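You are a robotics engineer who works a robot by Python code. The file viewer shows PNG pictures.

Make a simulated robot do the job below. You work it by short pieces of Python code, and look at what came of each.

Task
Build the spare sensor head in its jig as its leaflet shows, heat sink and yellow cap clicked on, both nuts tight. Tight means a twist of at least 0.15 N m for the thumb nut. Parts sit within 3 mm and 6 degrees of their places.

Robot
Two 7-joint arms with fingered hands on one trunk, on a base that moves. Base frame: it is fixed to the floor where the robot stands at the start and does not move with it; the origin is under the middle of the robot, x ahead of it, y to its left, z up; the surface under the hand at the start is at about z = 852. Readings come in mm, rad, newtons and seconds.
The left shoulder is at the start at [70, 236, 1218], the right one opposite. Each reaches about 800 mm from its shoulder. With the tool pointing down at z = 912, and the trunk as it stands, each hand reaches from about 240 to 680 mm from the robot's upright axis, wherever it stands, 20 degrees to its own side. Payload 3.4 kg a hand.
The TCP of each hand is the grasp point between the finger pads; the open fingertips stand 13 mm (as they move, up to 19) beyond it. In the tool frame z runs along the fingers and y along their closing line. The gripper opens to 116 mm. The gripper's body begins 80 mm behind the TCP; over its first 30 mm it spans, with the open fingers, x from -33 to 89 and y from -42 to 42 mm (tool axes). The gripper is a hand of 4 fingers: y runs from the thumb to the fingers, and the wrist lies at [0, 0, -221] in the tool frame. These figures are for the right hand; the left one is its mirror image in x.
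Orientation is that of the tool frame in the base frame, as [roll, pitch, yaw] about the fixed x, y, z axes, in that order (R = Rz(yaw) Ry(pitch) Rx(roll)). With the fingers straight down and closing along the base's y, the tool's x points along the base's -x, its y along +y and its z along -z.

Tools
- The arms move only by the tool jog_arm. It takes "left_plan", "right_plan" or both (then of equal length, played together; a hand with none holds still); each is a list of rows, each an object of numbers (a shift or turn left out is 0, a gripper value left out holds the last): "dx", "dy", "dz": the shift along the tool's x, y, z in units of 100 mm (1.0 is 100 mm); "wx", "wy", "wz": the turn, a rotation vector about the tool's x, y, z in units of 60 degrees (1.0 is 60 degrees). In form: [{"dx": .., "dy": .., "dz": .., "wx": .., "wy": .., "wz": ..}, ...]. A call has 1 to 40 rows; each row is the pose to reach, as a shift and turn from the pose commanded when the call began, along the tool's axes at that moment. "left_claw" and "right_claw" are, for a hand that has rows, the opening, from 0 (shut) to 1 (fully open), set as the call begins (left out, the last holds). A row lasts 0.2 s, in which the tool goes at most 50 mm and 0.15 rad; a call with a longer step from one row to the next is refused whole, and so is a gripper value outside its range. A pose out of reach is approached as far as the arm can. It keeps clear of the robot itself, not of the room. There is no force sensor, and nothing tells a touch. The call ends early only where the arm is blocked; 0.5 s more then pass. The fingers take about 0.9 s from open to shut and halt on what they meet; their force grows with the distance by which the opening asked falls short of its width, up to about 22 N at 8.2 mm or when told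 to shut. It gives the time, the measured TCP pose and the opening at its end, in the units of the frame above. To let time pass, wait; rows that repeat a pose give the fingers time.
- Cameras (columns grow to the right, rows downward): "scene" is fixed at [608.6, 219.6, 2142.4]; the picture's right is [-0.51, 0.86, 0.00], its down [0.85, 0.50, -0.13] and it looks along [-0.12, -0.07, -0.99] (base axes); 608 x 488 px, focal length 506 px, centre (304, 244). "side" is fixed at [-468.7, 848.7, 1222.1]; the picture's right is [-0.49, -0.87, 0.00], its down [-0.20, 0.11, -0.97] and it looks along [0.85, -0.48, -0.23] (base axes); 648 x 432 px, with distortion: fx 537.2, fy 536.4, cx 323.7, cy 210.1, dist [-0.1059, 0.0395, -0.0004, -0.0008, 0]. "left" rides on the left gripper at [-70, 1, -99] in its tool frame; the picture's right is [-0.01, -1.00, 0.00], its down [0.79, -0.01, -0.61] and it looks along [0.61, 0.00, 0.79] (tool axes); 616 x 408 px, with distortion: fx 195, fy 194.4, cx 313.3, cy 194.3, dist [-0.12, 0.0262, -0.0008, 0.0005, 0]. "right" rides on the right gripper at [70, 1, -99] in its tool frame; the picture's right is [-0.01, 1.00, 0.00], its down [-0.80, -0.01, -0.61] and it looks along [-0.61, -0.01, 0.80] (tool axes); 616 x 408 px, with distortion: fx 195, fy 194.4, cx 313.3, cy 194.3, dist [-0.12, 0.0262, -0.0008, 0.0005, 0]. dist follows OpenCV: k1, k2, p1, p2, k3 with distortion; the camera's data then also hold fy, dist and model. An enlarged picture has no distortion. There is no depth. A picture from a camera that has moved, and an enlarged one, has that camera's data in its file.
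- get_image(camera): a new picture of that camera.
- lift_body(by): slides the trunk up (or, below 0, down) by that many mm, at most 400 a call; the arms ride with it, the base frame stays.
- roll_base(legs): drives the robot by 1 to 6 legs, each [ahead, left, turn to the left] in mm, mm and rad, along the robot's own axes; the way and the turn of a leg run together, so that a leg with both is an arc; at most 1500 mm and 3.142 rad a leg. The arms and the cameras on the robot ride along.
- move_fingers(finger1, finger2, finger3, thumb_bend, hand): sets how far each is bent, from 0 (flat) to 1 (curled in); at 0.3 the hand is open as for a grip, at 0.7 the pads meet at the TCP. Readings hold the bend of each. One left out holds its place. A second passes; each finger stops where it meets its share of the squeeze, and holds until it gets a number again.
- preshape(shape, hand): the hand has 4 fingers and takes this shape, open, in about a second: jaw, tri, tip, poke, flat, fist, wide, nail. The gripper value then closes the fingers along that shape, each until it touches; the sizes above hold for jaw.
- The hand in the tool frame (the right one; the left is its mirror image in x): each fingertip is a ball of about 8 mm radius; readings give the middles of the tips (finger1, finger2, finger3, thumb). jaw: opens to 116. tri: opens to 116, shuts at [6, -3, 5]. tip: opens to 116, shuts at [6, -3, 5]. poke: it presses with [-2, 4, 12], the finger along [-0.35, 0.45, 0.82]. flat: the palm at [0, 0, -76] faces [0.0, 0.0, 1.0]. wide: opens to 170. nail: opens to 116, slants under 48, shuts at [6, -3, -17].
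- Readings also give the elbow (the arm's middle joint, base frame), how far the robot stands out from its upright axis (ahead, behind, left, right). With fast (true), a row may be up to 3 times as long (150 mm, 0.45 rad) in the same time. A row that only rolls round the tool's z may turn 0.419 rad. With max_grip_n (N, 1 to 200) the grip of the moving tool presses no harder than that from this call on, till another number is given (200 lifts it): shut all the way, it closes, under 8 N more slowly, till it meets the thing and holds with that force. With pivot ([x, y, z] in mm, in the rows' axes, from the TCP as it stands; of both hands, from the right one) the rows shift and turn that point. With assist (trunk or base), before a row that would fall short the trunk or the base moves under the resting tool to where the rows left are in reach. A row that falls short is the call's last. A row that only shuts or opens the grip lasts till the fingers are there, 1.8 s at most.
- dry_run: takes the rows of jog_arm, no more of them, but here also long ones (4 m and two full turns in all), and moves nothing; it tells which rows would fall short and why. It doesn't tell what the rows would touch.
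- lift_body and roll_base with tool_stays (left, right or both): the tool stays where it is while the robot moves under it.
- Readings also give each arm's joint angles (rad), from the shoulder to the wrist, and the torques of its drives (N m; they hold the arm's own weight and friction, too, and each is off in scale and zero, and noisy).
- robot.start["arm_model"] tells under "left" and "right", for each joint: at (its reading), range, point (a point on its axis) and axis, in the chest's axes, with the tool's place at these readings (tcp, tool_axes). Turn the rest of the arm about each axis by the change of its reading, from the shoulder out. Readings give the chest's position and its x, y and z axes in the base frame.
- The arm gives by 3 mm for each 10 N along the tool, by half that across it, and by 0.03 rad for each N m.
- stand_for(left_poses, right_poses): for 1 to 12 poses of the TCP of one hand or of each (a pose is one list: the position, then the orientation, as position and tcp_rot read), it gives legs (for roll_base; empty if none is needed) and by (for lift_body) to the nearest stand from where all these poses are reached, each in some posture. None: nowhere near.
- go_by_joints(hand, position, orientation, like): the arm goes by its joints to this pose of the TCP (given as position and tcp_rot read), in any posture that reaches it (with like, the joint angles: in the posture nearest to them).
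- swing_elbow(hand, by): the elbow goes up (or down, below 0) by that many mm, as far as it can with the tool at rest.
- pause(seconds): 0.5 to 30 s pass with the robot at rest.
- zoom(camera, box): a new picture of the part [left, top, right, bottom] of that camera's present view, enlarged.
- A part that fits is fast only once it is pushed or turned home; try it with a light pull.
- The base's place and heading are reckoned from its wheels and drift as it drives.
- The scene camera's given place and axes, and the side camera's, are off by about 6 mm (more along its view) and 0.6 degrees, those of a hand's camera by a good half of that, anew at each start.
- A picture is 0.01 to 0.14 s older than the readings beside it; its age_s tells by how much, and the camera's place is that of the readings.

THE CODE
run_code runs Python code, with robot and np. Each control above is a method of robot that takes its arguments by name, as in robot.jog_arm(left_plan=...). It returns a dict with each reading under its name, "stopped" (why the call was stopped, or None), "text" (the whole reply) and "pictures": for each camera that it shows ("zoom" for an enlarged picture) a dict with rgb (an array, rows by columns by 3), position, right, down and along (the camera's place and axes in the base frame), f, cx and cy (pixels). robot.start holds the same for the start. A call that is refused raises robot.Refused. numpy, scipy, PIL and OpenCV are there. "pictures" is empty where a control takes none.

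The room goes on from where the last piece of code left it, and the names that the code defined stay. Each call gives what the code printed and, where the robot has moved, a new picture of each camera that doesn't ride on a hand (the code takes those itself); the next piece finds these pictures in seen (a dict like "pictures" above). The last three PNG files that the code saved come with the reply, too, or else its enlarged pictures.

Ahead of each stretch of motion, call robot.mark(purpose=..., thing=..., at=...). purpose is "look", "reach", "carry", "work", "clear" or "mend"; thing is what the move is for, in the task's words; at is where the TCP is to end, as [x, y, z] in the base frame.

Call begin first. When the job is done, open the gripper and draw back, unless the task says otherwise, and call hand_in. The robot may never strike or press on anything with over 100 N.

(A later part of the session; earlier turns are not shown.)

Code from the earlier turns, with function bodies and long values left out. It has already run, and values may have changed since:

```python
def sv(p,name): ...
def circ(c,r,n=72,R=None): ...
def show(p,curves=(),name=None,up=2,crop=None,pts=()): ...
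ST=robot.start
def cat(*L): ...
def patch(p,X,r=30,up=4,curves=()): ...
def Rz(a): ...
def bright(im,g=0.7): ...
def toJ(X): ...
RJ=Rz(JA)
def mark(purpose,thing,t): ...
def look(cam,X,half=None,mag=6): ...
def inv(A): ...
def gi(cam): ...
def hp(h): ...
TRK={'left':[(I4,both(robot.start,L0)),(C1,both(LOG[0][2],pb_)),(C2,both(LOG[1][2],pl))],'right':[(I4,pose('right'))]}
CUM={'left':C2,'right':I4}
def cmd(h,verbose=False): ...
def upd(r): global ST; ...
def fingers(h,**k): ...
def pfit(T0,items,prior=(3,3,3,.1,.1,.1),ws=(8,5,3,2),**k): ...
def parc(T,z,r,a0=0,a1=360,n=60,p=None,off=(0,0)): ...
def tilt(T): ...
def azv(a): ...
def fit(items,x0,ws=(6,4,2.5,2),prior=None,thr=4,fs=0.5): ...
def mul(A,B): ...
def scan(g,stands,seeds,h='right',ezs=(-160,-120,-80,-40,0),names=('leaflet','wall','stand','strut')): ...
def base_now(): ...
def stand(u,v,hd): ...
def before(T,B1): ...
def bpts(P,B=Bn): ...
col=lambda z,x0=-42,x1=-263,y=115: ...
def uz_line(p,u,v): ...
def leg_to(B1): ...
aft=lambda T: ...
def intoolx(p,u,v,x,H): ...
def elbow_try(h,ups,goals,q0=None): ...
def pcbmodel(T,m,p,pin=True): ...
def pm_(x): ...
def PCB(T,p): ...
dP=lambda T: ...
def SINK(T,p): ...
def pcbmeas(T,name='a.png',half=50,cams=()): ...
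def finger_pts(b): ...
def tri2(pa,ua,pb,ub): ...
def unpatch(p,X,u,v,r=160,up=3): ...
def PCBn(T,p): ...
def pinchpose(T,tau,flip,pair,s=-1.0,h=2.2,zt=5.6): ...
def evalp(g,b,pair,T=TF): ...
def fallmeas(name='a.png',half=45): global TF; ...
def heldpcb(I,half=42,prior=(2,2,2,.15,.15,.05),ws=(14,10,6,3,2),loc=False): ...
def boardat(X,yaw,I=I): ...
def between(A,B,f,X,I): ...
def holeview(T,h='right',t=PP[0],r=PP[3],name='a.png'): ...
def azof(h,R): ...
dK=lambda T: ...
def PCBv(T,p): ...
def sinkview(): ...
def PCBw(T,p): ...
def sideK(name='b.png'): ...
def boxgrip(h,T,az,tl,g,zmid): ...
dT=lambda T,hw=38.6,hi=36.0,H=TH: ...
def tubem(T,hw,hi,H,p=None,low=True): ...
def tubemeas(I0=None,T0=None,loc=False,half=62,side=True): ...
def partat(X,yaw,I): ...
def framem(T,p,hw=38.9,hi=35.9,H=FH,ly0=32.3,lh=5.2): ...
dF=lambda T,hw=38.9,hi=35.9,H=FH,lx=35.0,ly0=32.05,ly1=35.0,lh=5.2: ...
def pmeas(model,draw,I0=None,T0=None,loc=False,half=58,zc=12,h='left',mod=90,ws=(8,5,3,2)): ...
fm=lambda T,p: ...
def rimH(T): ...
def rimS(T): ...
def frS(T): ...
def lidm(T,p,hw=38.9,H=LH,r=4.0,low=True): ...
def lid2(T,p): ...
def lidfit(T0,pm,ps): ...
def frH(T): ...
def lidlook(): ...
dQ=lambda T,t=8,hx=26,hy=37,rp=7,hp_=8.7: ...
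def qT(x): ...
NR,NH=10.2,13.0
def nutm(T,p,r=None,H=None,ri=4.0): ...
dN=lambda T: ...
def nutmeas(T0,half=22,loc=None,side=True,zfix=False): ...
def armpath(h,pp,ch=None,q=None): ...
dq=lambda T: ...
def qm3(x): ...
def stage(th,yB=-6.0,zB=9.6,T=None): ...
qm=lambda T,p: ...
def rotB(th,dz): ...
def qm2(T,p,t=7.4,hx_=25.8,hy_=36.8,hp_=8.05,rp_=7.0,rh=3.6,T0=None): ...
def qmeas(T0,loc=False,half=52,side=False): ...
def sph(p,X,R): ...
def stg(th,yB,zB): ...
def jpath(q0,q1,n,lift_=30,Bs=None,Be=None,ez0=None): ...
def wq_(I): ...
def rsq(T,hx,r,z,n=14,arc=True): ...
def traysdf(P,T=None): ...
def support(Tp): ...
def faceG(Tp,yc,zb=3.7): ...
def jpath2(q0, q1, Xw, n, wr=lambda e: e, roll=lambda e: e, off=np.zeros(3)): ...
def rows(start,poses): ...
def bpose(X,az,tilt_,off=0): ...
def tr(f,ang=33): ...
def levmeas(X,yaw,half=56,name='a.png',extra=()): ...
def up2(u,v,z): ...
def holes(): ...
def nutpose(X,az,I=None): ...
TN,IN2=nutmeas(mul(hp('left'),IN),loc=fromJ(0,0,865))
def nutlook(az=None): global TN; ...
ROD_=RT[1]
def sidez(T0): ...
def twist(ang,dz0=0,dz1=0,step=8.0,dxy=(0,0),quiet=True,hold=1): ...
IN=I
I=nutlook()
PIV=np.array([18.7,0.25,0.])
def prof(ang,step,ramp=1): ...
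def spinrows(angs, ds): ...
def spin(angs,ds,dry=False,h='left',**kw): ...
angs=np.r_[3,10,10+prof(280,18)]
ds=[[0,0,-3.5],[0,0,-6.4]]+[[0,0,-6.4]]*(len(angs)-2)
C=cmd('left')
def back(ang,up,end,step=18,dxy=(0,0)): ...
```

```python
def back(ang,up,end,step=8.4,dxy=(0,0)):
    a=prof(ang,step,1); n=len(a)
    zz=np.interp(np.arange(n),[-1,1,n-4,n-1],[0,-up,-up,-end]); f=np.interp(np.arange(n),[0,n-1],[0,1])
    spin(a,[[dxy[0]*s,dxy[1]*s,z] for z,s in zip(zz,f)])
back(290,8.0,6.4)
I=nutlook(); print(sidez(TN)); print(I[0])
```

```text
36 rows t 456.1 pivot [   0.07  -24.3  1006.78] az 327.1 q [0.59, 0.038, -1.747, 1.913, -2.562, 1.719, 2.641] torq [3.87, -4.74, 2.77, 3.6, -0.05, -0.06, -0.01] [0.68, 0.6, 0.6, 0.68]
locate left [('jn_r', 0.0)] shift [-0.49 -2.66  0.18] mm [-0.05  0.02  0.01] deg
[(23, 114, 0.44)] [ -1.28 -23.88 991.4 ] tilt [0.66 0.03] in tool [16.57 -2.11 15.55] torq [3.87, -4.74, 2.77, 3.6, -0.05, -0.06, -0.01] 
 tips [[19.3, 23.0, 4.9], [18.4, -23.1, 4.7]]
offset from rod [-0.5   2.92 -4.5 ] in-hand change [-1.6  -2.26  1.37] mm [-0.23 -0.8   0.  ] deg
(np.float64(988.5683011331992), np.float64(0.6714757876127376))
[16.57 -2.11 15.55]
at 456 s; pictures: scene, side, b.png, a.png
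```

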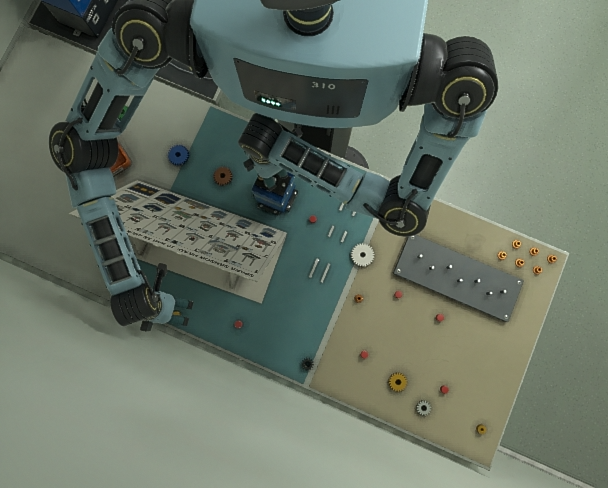

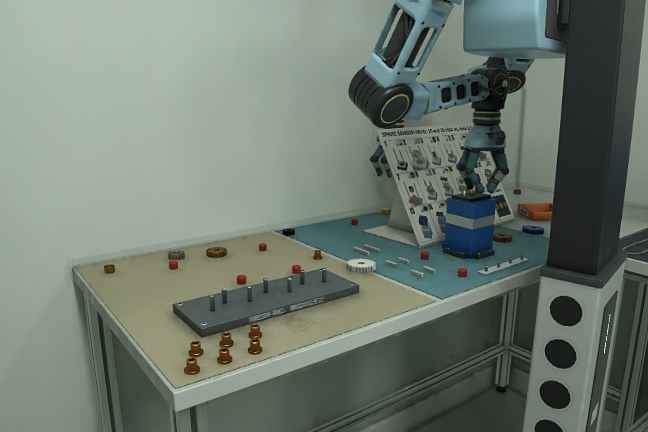

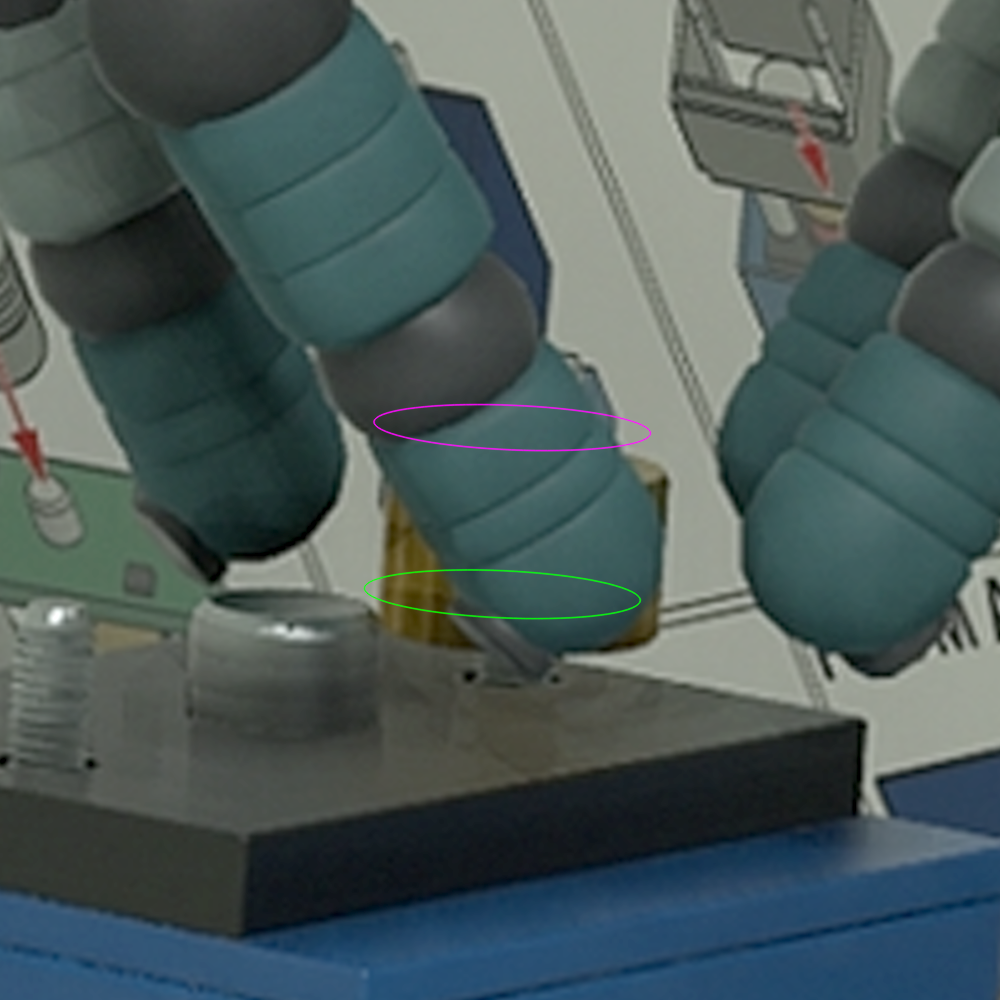

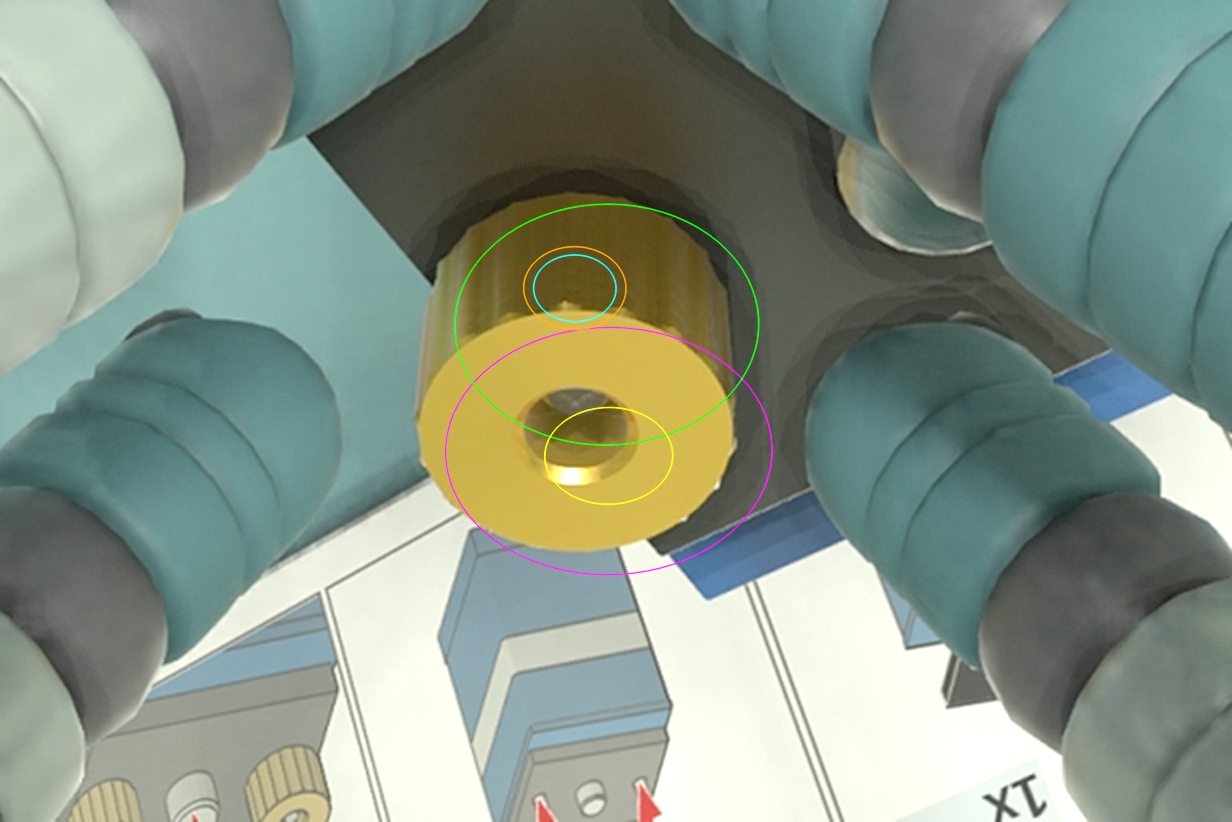

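```python
def nutin(I0):
    H=hp('left'); T0=mul(H,(np.array(I0,float),IN[1]))
    pm=look('left',T0[0]+[0,0,6],half=26)
    T=pfit(T0,[(pm,lambda T:nutm(T,pm))],prior=(3,3,3,.004,.004,.01),ws=(22,12,7,4,2),thr=2); I=mul(inv(H),T)
    ps=look('side',np.r_[ROD_[:2],992.])
    im=show(pm,dN(T)).astype(float); sv(np.clip((im/255)**0.7*290,0,255).astype(np.uint8),'a.png')
    sv(bright(patch(ps,np.r_[ROD_[:2],992.],r=100,up=5,curves=[])),'b.png')
    print(fit.info,'nut in tool',I[0].round(2),'world',toJ(T[0]),'elbow',toJ(ST['left_elbow']).round(0)); return I
I=nutin([18.7,0.2,19.0])
```

```text
[(106, 114, 0.38)] nut in tool [18.3  -0.14 19.42] world [ -0.9  -26.5  987.54] elbow [ -14.  288. 1206.]
at 456 s; pictures: a.png, b.png
```

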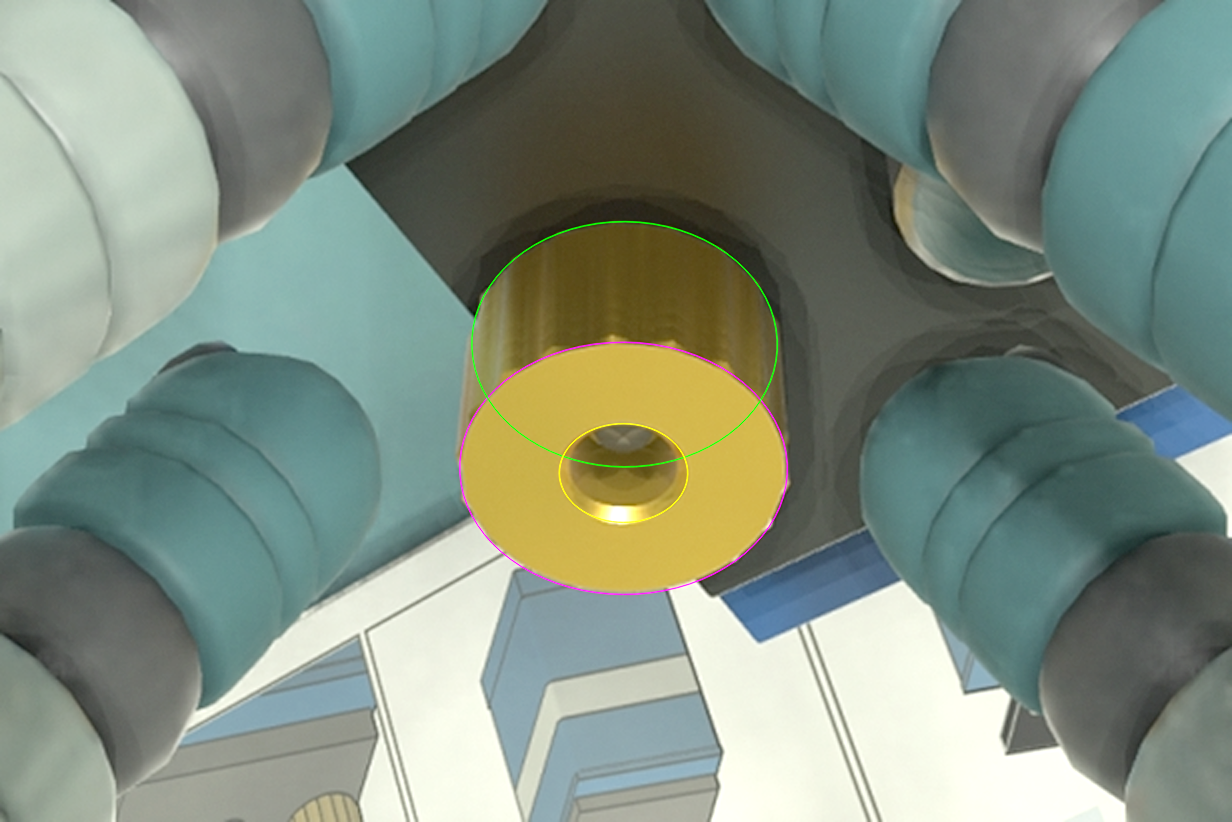

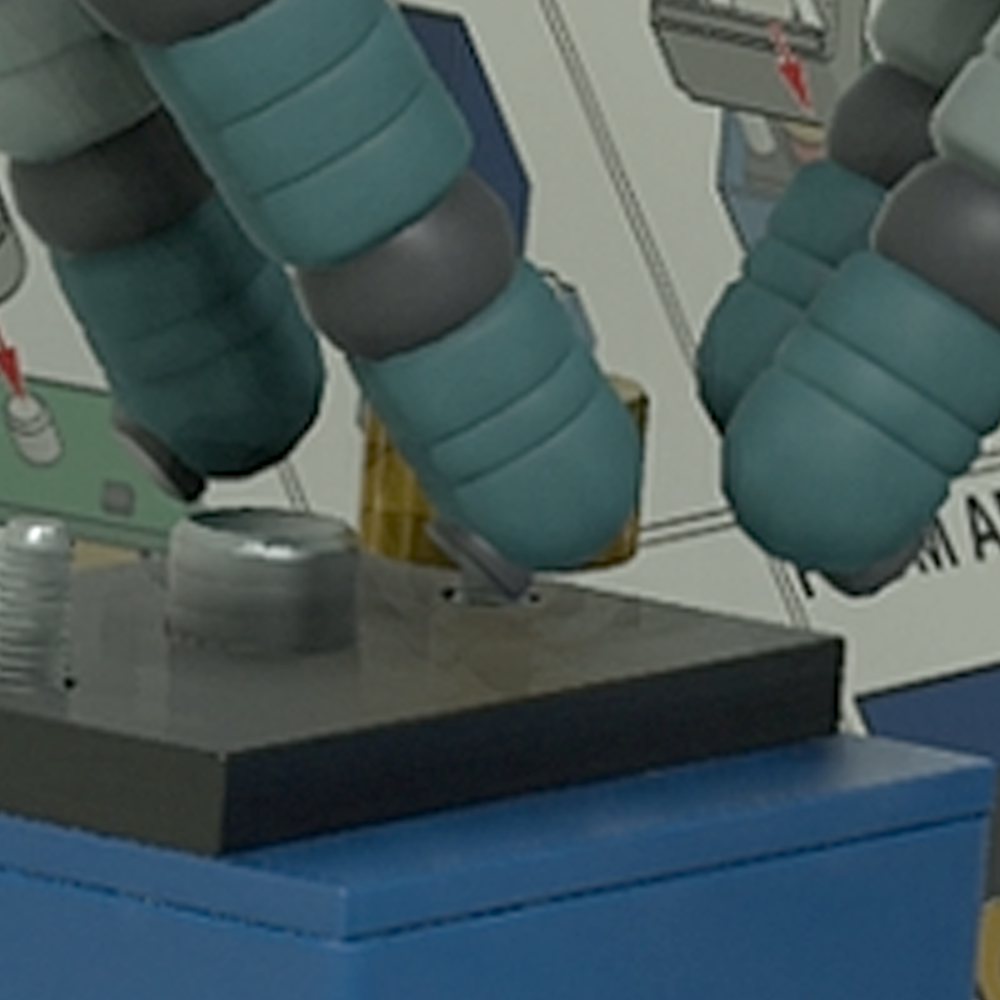

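```python
SIDE0=look('side',np.r_[ROD_[:2],992.])
fingers('left',finger2=0.68,finger3=0.68)
print(ST['left_joint torques'])
gi('left'); I=nutin([18.4,0,19.4])
```

```text
t 457.0 bend [0.68, 0.64, 0.64, 0.68] tips [[-18.4, 11.0, 5.2], [20.0, 15.5, 7.2], [19.2, -16.1, 5.9], [-19.1, -10.5, 5.9]] w 7.6
[4.41, -5.31, 2.96, 3.72, 0.02, 0.11, -0.04]
[(99, 114, 0.41)] nut in tool [18.45 -0.17 19.11] world [ -0.13 -23.96 987.49] elbow [ -14.  289. 1201.]
at 457 s; pictures: scene, side, a.png, b.png
```

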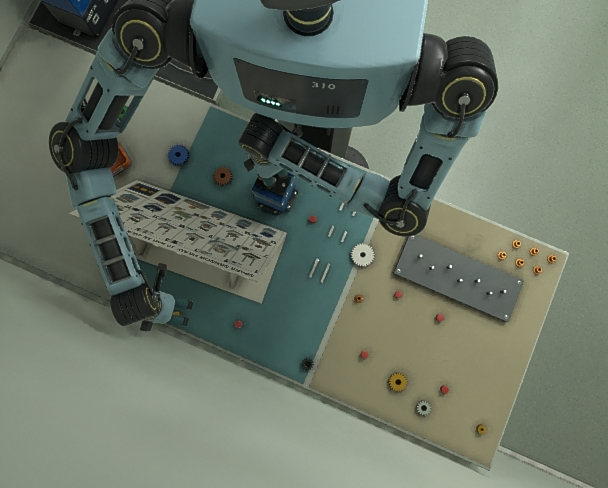

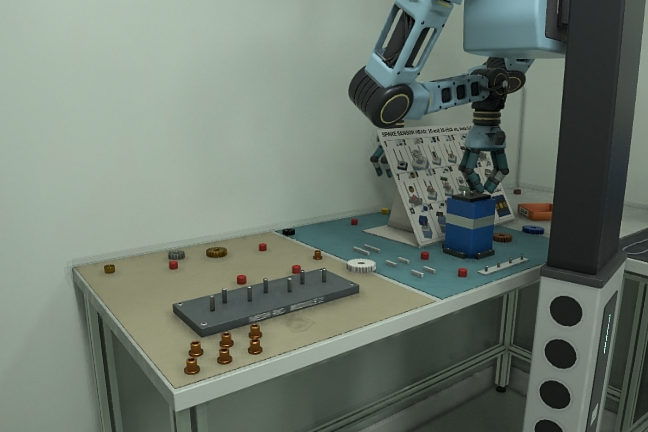

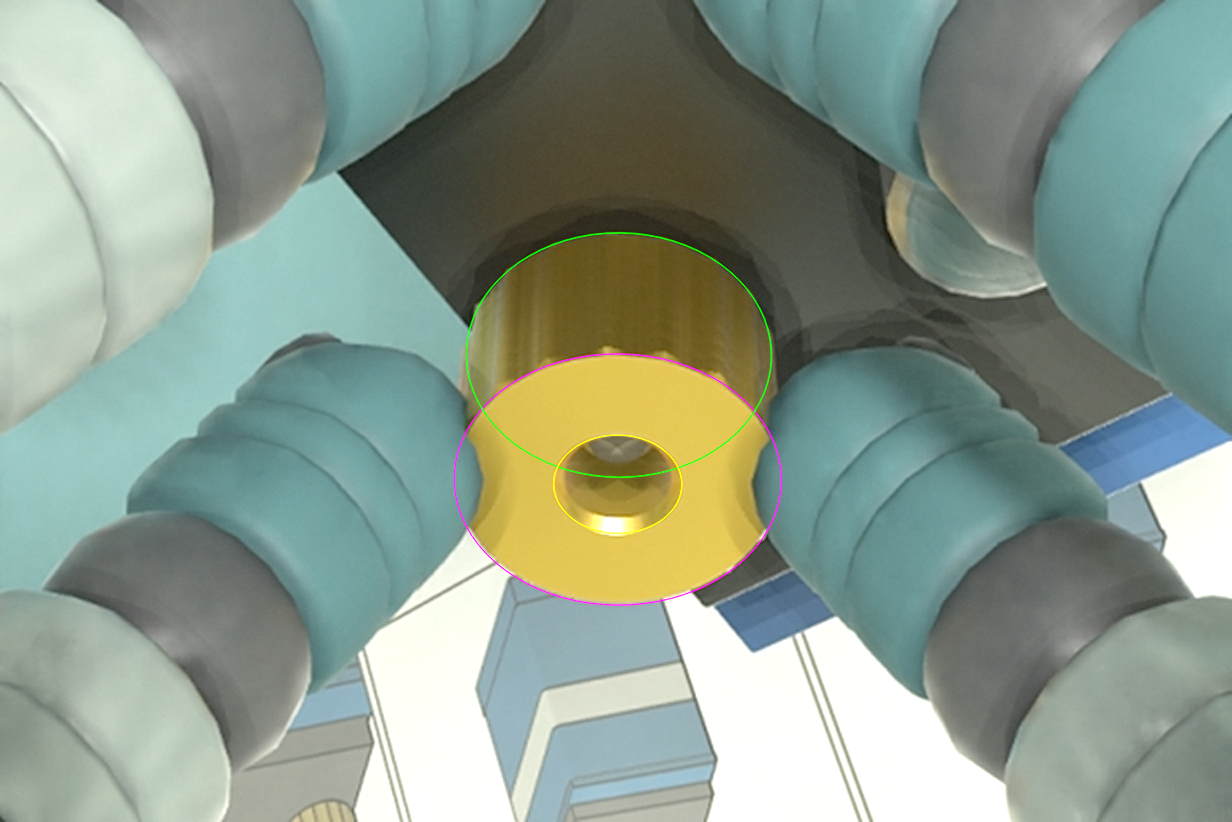

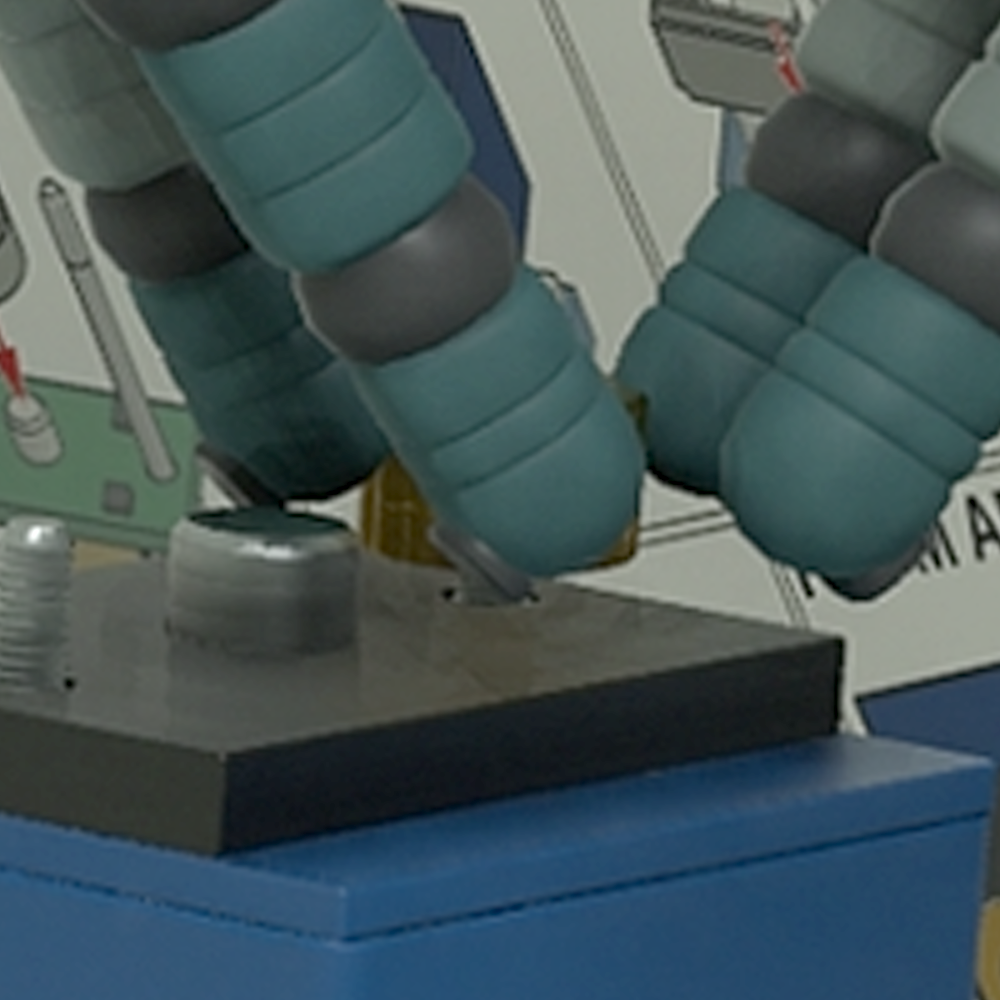

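```python
PIV=np.array([18.55,0.0,0.])
def stroke(ang,dz=0,step=8.4,dxy=(0,0)):
    a=prof(-ang,step,1); n=len(a); f=a/a[-1]
    spin(a,[[dxy[0]*s,dxy[1]*s,dz*s] for s in f])
stroke(315,0)
I=nutin([18.5,0,20])
```

```text
39 rows t 465.4 pivot [  -0.5   -23.38 1007.53] az 12.0 q [1.134, -0.22, -2.082, 1.866, -2.112, 1.339, -2.482] torq [5.51, -4.32, 4.84, 1.75, -0.15, -0.2, -0.09] [0.67, 0.63, 0.64, 0.68]
[(99, 114, 0.36)] nut in tool [18.08  0.16 20.05] world [ -0.96 -23.71 987.48] elbow [  84.  247. 1312.]
at 465 s; pictures: scene, side, a.png, b.png
```

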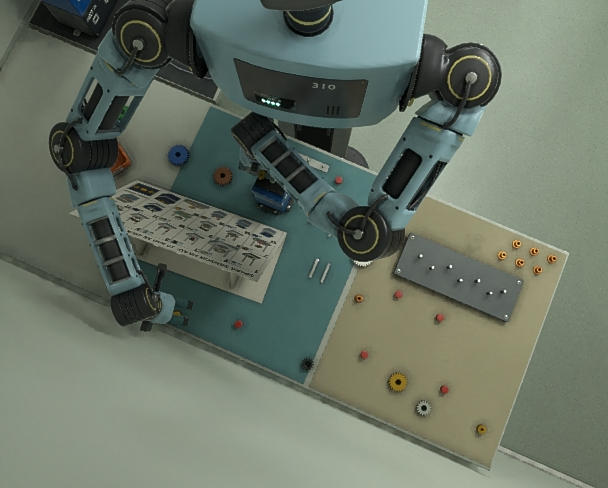

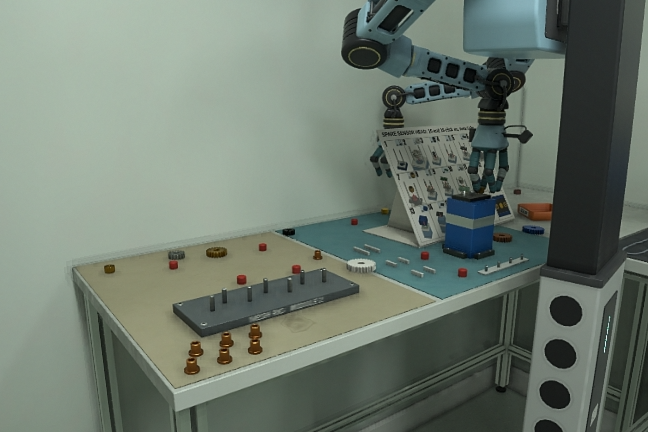

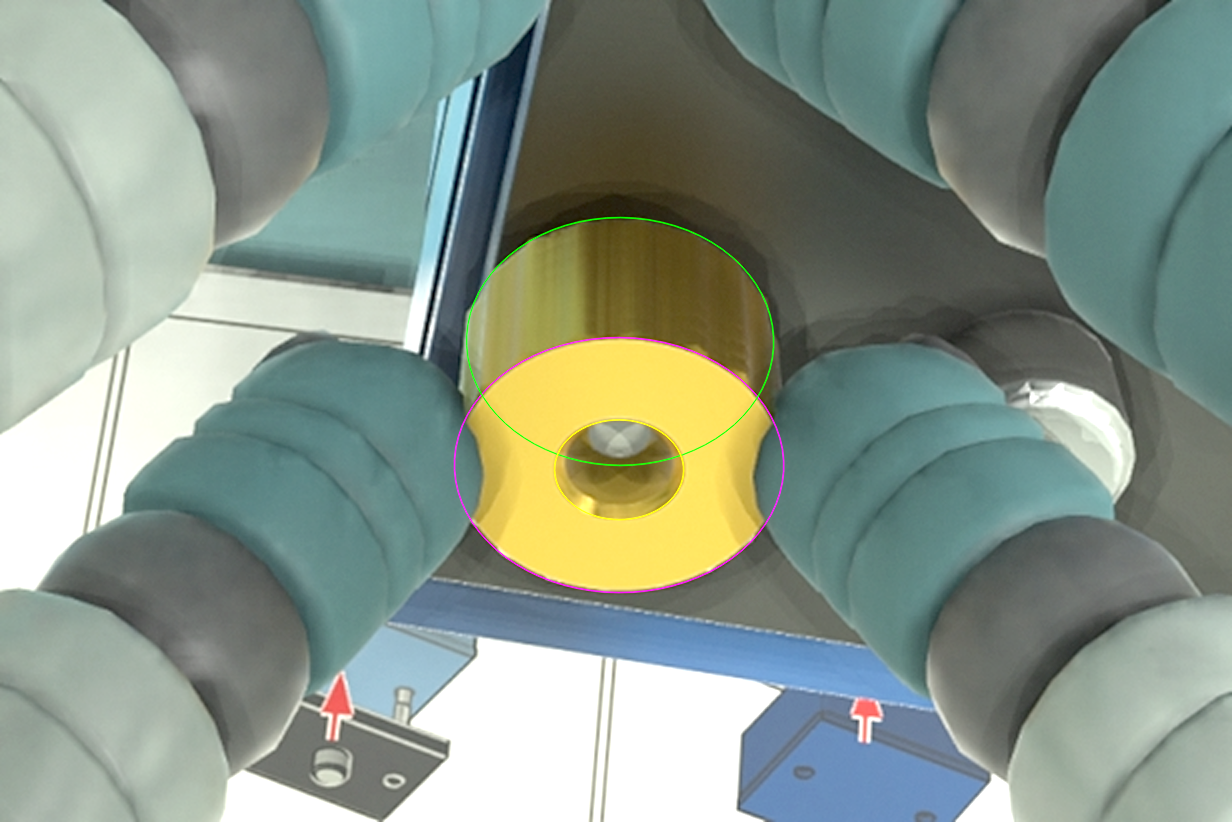

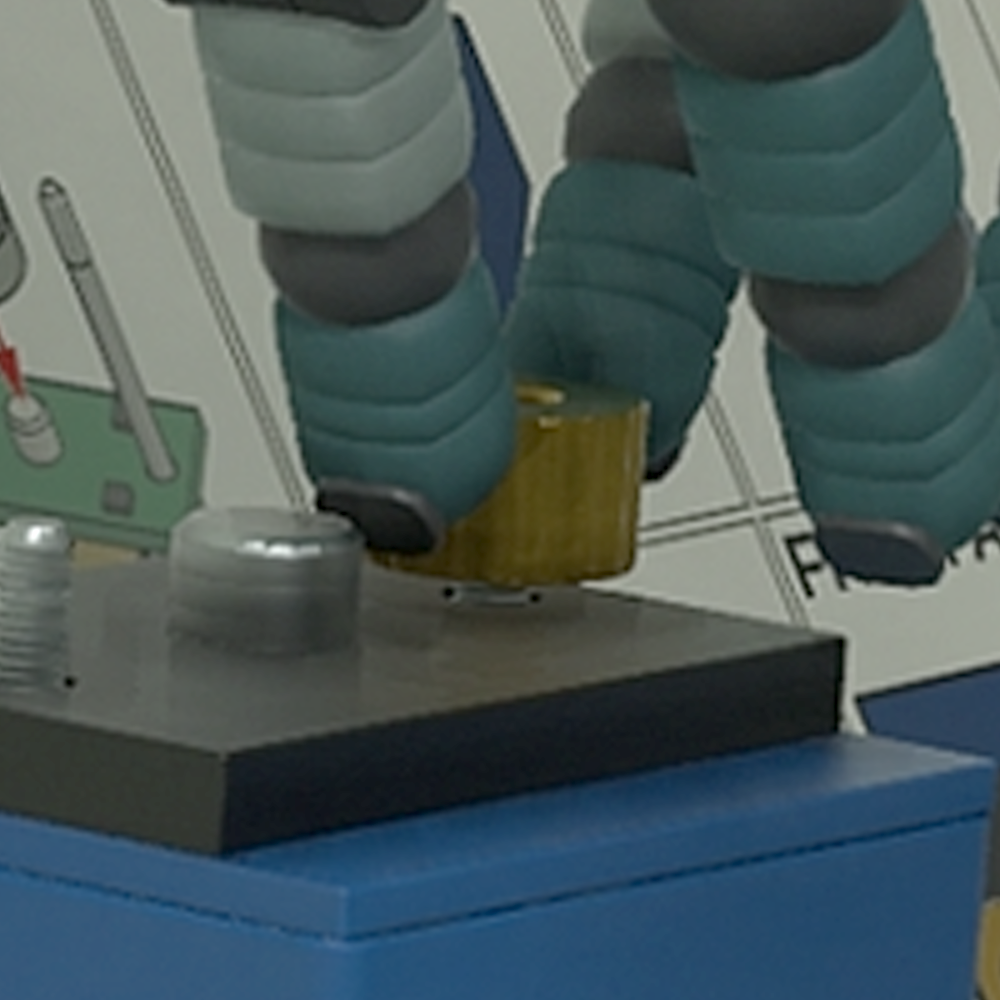

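```python
def nutz(z0,a0=-55,a1=55,X=None):
    X=ROD_ if X is None else X
    ps=look('side',np.r_[X[:2],992.])
    def m(x):
        T=(np.r_[X[:2],z0+x[0]]+azv(233)*x[1],RJ); return cat(parc(T,0.1,NR,a0,a1,24,ps))
    x=fit([(ps,m)],np.array([0,0.6]),ws=(7,4,2),thr=1.5); T=(np.r_[X[:2],z0+x[0]]+azv(233)*x[1],RJ)
    sv(bright(patch(ps,np.r_[X[:2],992.],r=100,up=5,curves=dN(T)[:2]+[circ(np.r_[X[:2],983.8]+azv(233)*x[1],3.4)])),'b.png')
    print('nut bottom %.2f side %.2f'%(z0+x[0],x[1]),fit.info); return z0+x[0]
nutz(987.0)
def cycle(b,s,close=0.69,up=1.5,end=0.):
    fingers('left',finger2=0.61,finger3=0.61); back(b,up,end,step=8.5)
    fingers('left',finger2=close,finger3=close); stroke(s,0,step=8.5)
```

```text
nut bottom 987.30 side 0.01 [(22, 24, 0.25)]
at 465 s; pictures: b.png
```

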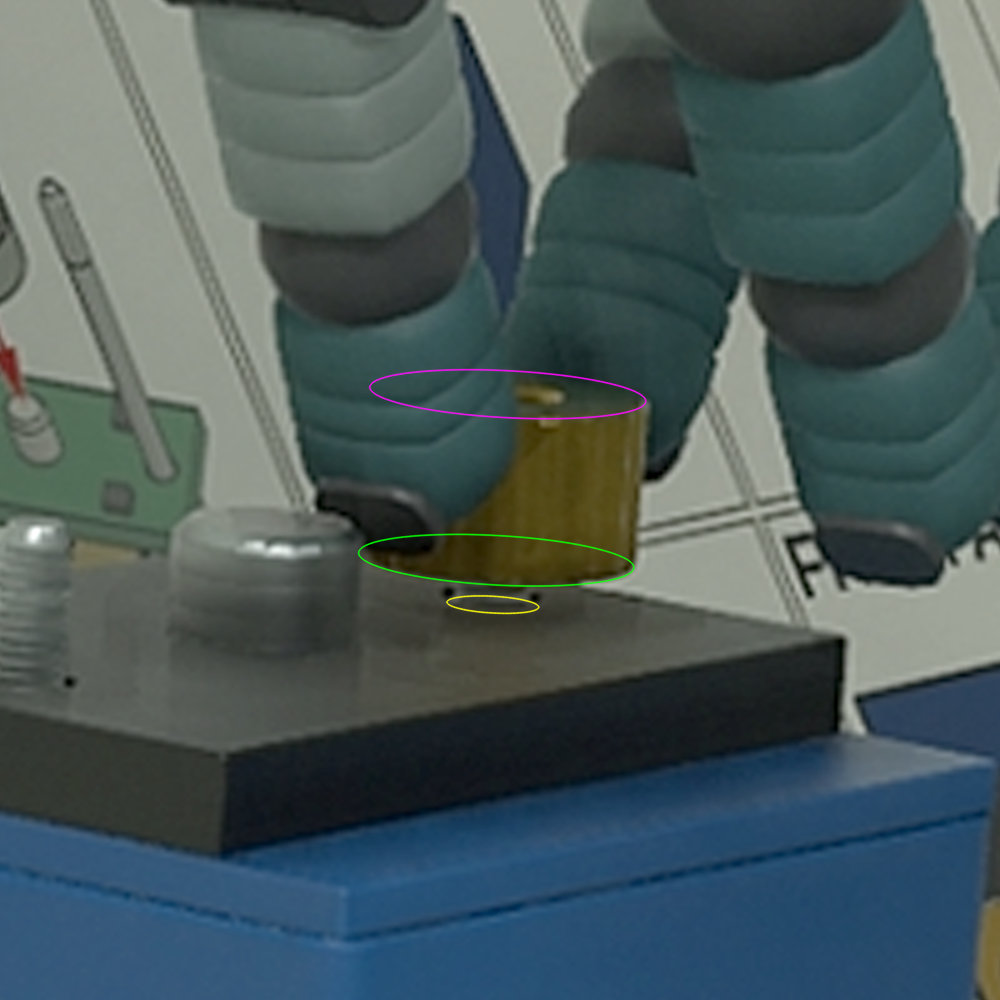

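```python
cycle(320,330)
I=nutin([18.5,0,20.9]); nutz(986.4)
```

```text
t 466.8 bend [0.67, 0.62, 0.63, 0.68] tips [[-19.5, 11.2, 5.1], [18.6, 20.2, 6.9], [19.4, -17.2, 7.9], [-19.1, -10.5, 5.9]] w 7.9
39 rows t 475.1 pivot [  -0.35  -23.9  1006.43] az 332.3 q [0.6, 0.033, -1.759, 1.911, -2.555, 1.716, 2.742] torq [3.8, -4.78, 2.88, 4.05, -0.04, -0.02, -0.02] [0.67, 0.61, 0.61, 0.68]
t 476.2 bend [0.67, 0.63, 0.64, 0.68] tips [[-19.5, 11.2, 5.1], [19.1, 16.4, 7.1], [18.8, -15.8, 6.9], [-19.1, -10.5, 5.9]] w 7.9
40 rows t 484.7 pivot [  -0.77  -24.37 1006.89] az 2.0 q [1.199, -0.246, -2.114, 1.876, -2.07, 1.283, -2.623] torq [6.77, -3.64, 5.34, 1.32, -0.25, -0.19, -0.1] [0.67, 0.64, 0.63, 0.68]
[(97, 114, 0.35)] nut in tool [18.02 -0.52 20.81] world [ -1.35 -23.95 986.09] elbow [  92.  243. 1328.]
nut bottom 986.38 side 0.10 [(23, 24, 0.34)]
at 485 s; pictures: scene, side, a.png, b.png
```

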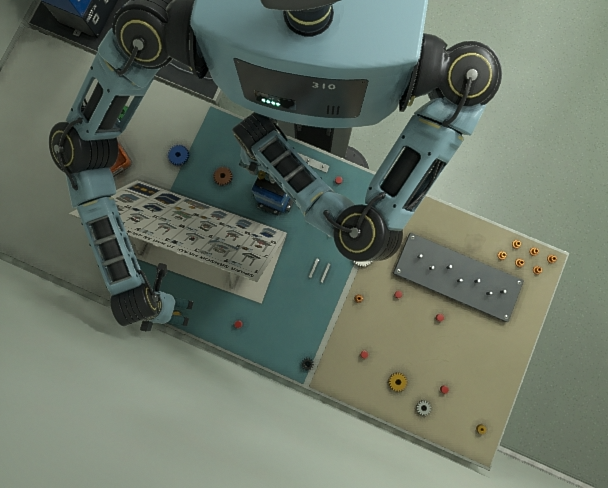

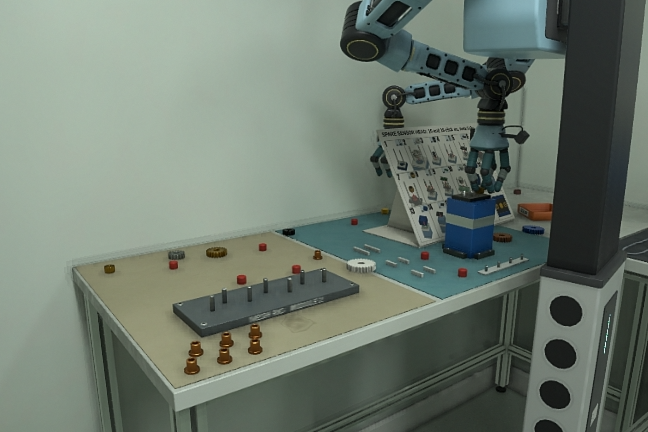

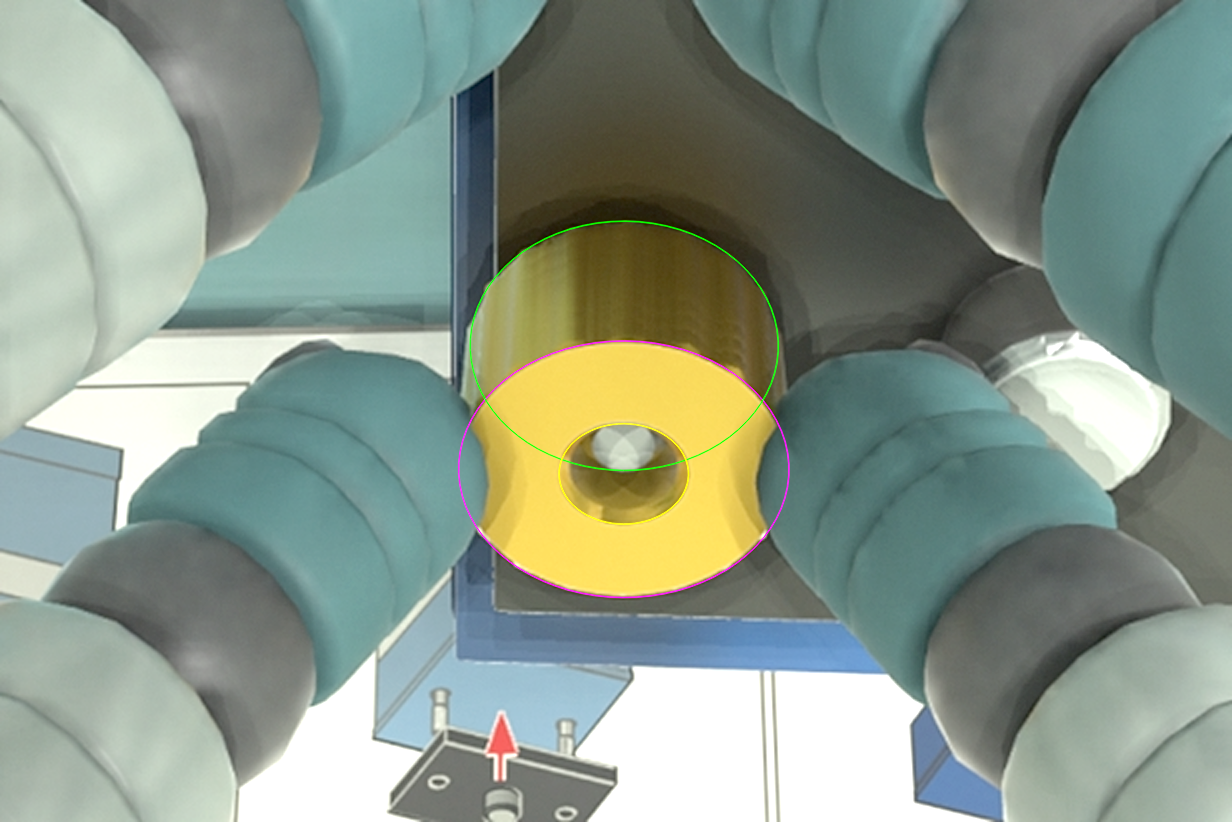

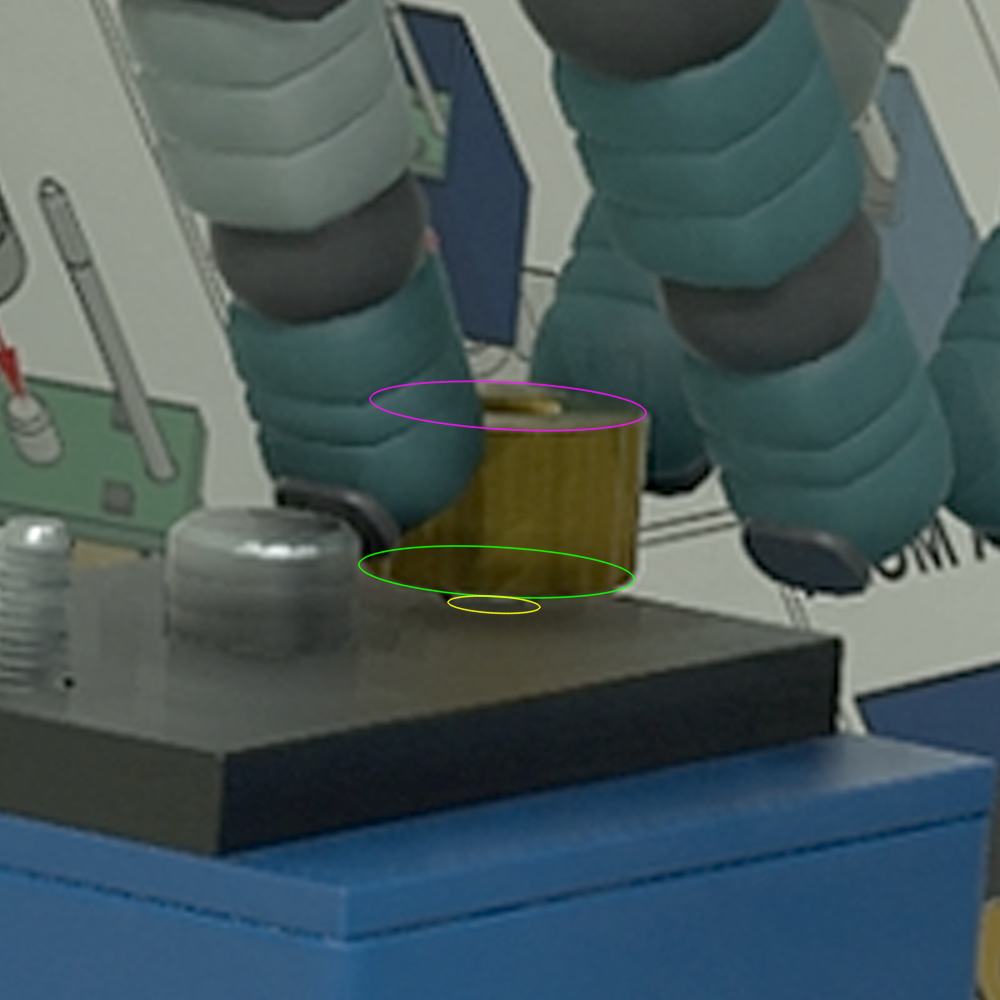

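```python
fingers('left',finger2=0.61,finger3=0.62); back(333,1.8,0,step=8.55)
fingers('left',finger2=0.69,finger3=0.69); stroke(308,0,step=8.5)
I=nutin([18.2,0,21.7]); nutz(985.5)
```

```text
t 486.1 bend [0.67, 0.62, 0.63, 0.68] tips [[-19.5, 11.2, 5.1], [19.4, 18.3, 7.3], [19.2, -17.0, 7.3], [-19.1, -10.5, 5.9]] w 7.9
40 rows t 494.6 pivot [  -2.02  -24.53 1006.06] az 335.0 q [0.564, 0.031, -1.737, 1.902, -2.585, 1.737, 2.763] torq [3.65, -5.01, 3.13, 3.95, -0.06, -0.04, -0.02] [0.67, 0.61, 0.62, 0.68]
t 495.6 bend [0.67, 0.64, 0.63, 0.68] tips [[-19.5, 11.2, 5.1], [19.7, 16.2, 7.0], [18.9, -15.3, 7.0], [-19.1, -10.5, 5.9]] w 7.9
38 rows t 503.7 pivot [  -0.14  -24.72 1007.51] az 26.8 q [1.098, -0.211, -2.059, 1.852, -2.136, 1.372, -2.248] torq [5.7, -2.05, 3.83, 1.19, -0.04, 0.39, -0.06] [0.67, 0.64, 0.64, 0.68]
[(96, 114, 0.38)] nut in tool [17.93  0.12 22.28] world [ -0.55 -25.19 985.23] elbow [  80.  248. 1301.]
nut bottom 985.51 side 0.17 [(24, 24, 0.2)]
at 504 s; pictures: scene, side, a.png, b.png
```

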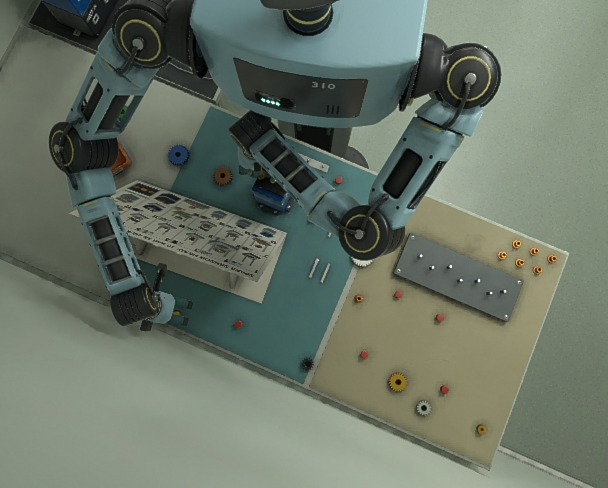

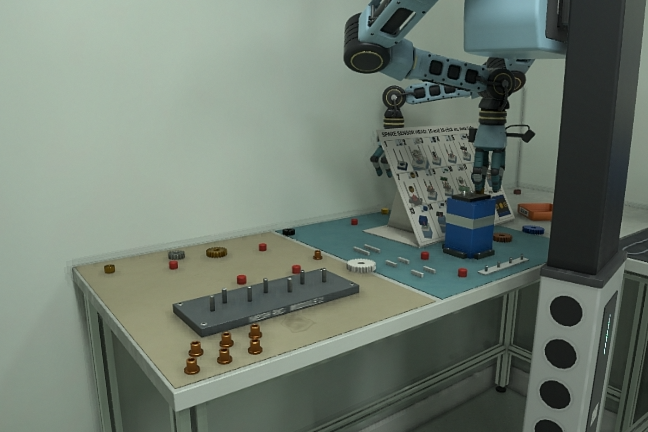

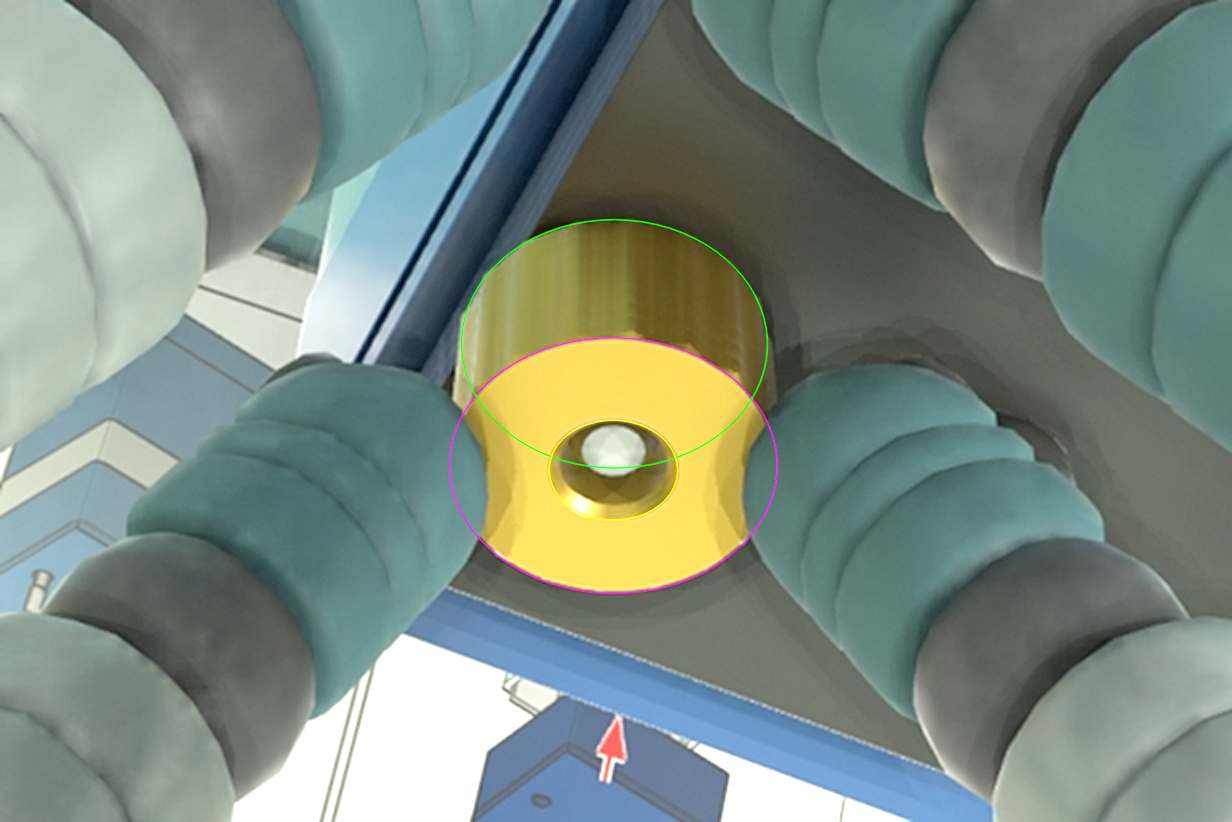

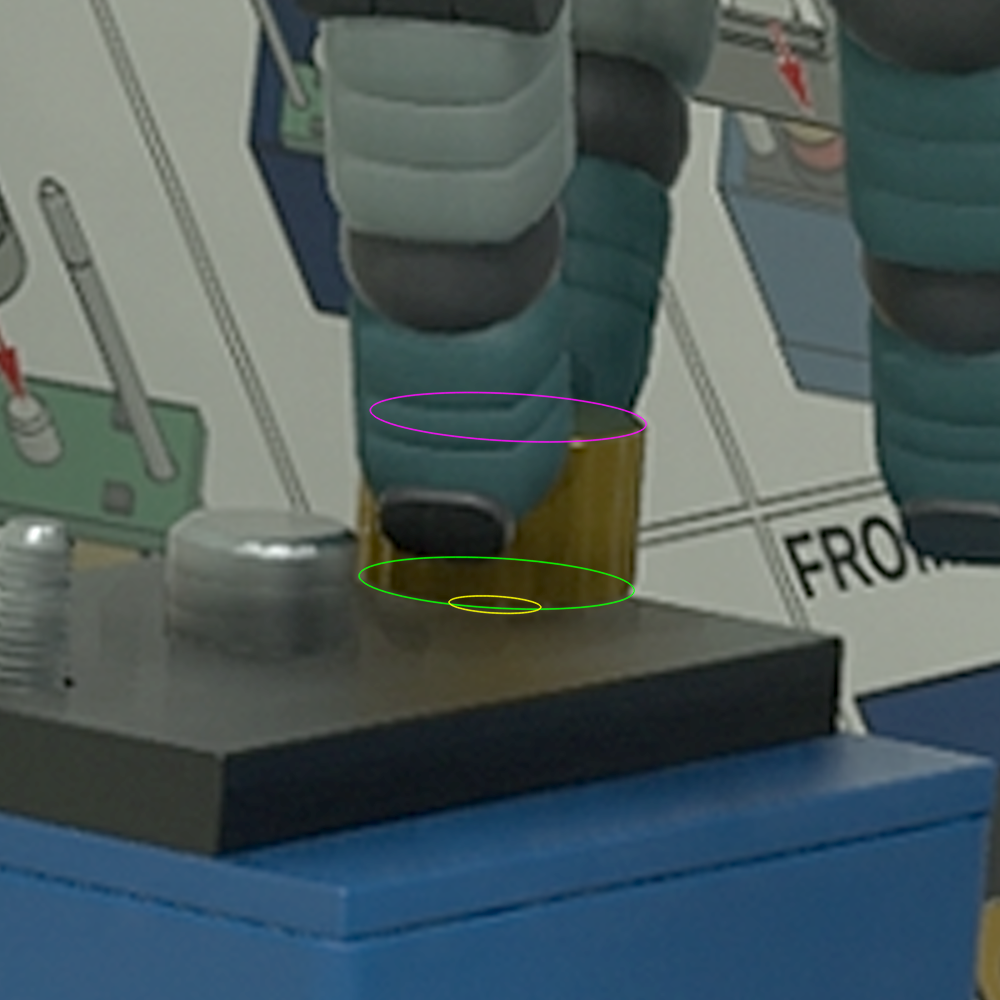

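```python
fingers('left',finger2=0.605,finger3=0.605); back(308,1.5,0,step=8.5)
fingers('left',finger2=0.69,finger3=0.69); stroke(305,0,step=8.5)
I=nutin([18.0,0,23.1]); nutz(984.7); print(ST['left_fingertips'])
```

```text
t 505.0 bend [0.67, 0.6, 0.6, 0.68] tips [[-19.5, 11.2, 5.1], [19.2, 22.1, 4.8], [19.6, -23.6, 4.9], [-19.1, -10.5, 5.9]] w 7.9
38 rows t 513.1 pivot [  -0.33  -24.78 1006.17] az 334.9 q [0.541, 0.038, -1.719, 1.908, -2.604, 1.744, 2.74] torq [3.55, -5.16, 2.82, 4.17, -0.05, -0.07, -0.01] [0.67, 0.6, 0.6, 0.68]
t 513.9 bend [0.67, 0.64, 0.64, 0.68] tips [[-19.5, 11.2, 5.1], [19.2, 15.3, 6.9], [20.0, -15.9, 6.8], [-19.1, -10.5, 5.9]] w 7.9
37 rows t 521.8 pivot [  -0.6   -24.66 1008.44] az 30.2 q [1.131, -0.239, -2.073, 1.843, -2.105, 1.347, -2.171] torq [6.27, -3.24, 3.66, 1.26, 0.04, -0.07, -0.08] [0.67, 0.65, 0.65, 0.68]
[(89, 114, 0.35)] nut in tool [18.   -0.45 24.33] world [ -1.25 -24.54 984.1 ] elbow [  82.  240. 1311.]
nut bottom 984.41 side 0.03 [(22, 24, 0.41)]
[[-19.5, 11.2, 5.1], [18.8, 13.8, 6.8], [18.7, -14.7, 6.9], [-19.1, -10.5, 5.9]]
at 522 s; pictures: scene, side, a.png, b.png
```

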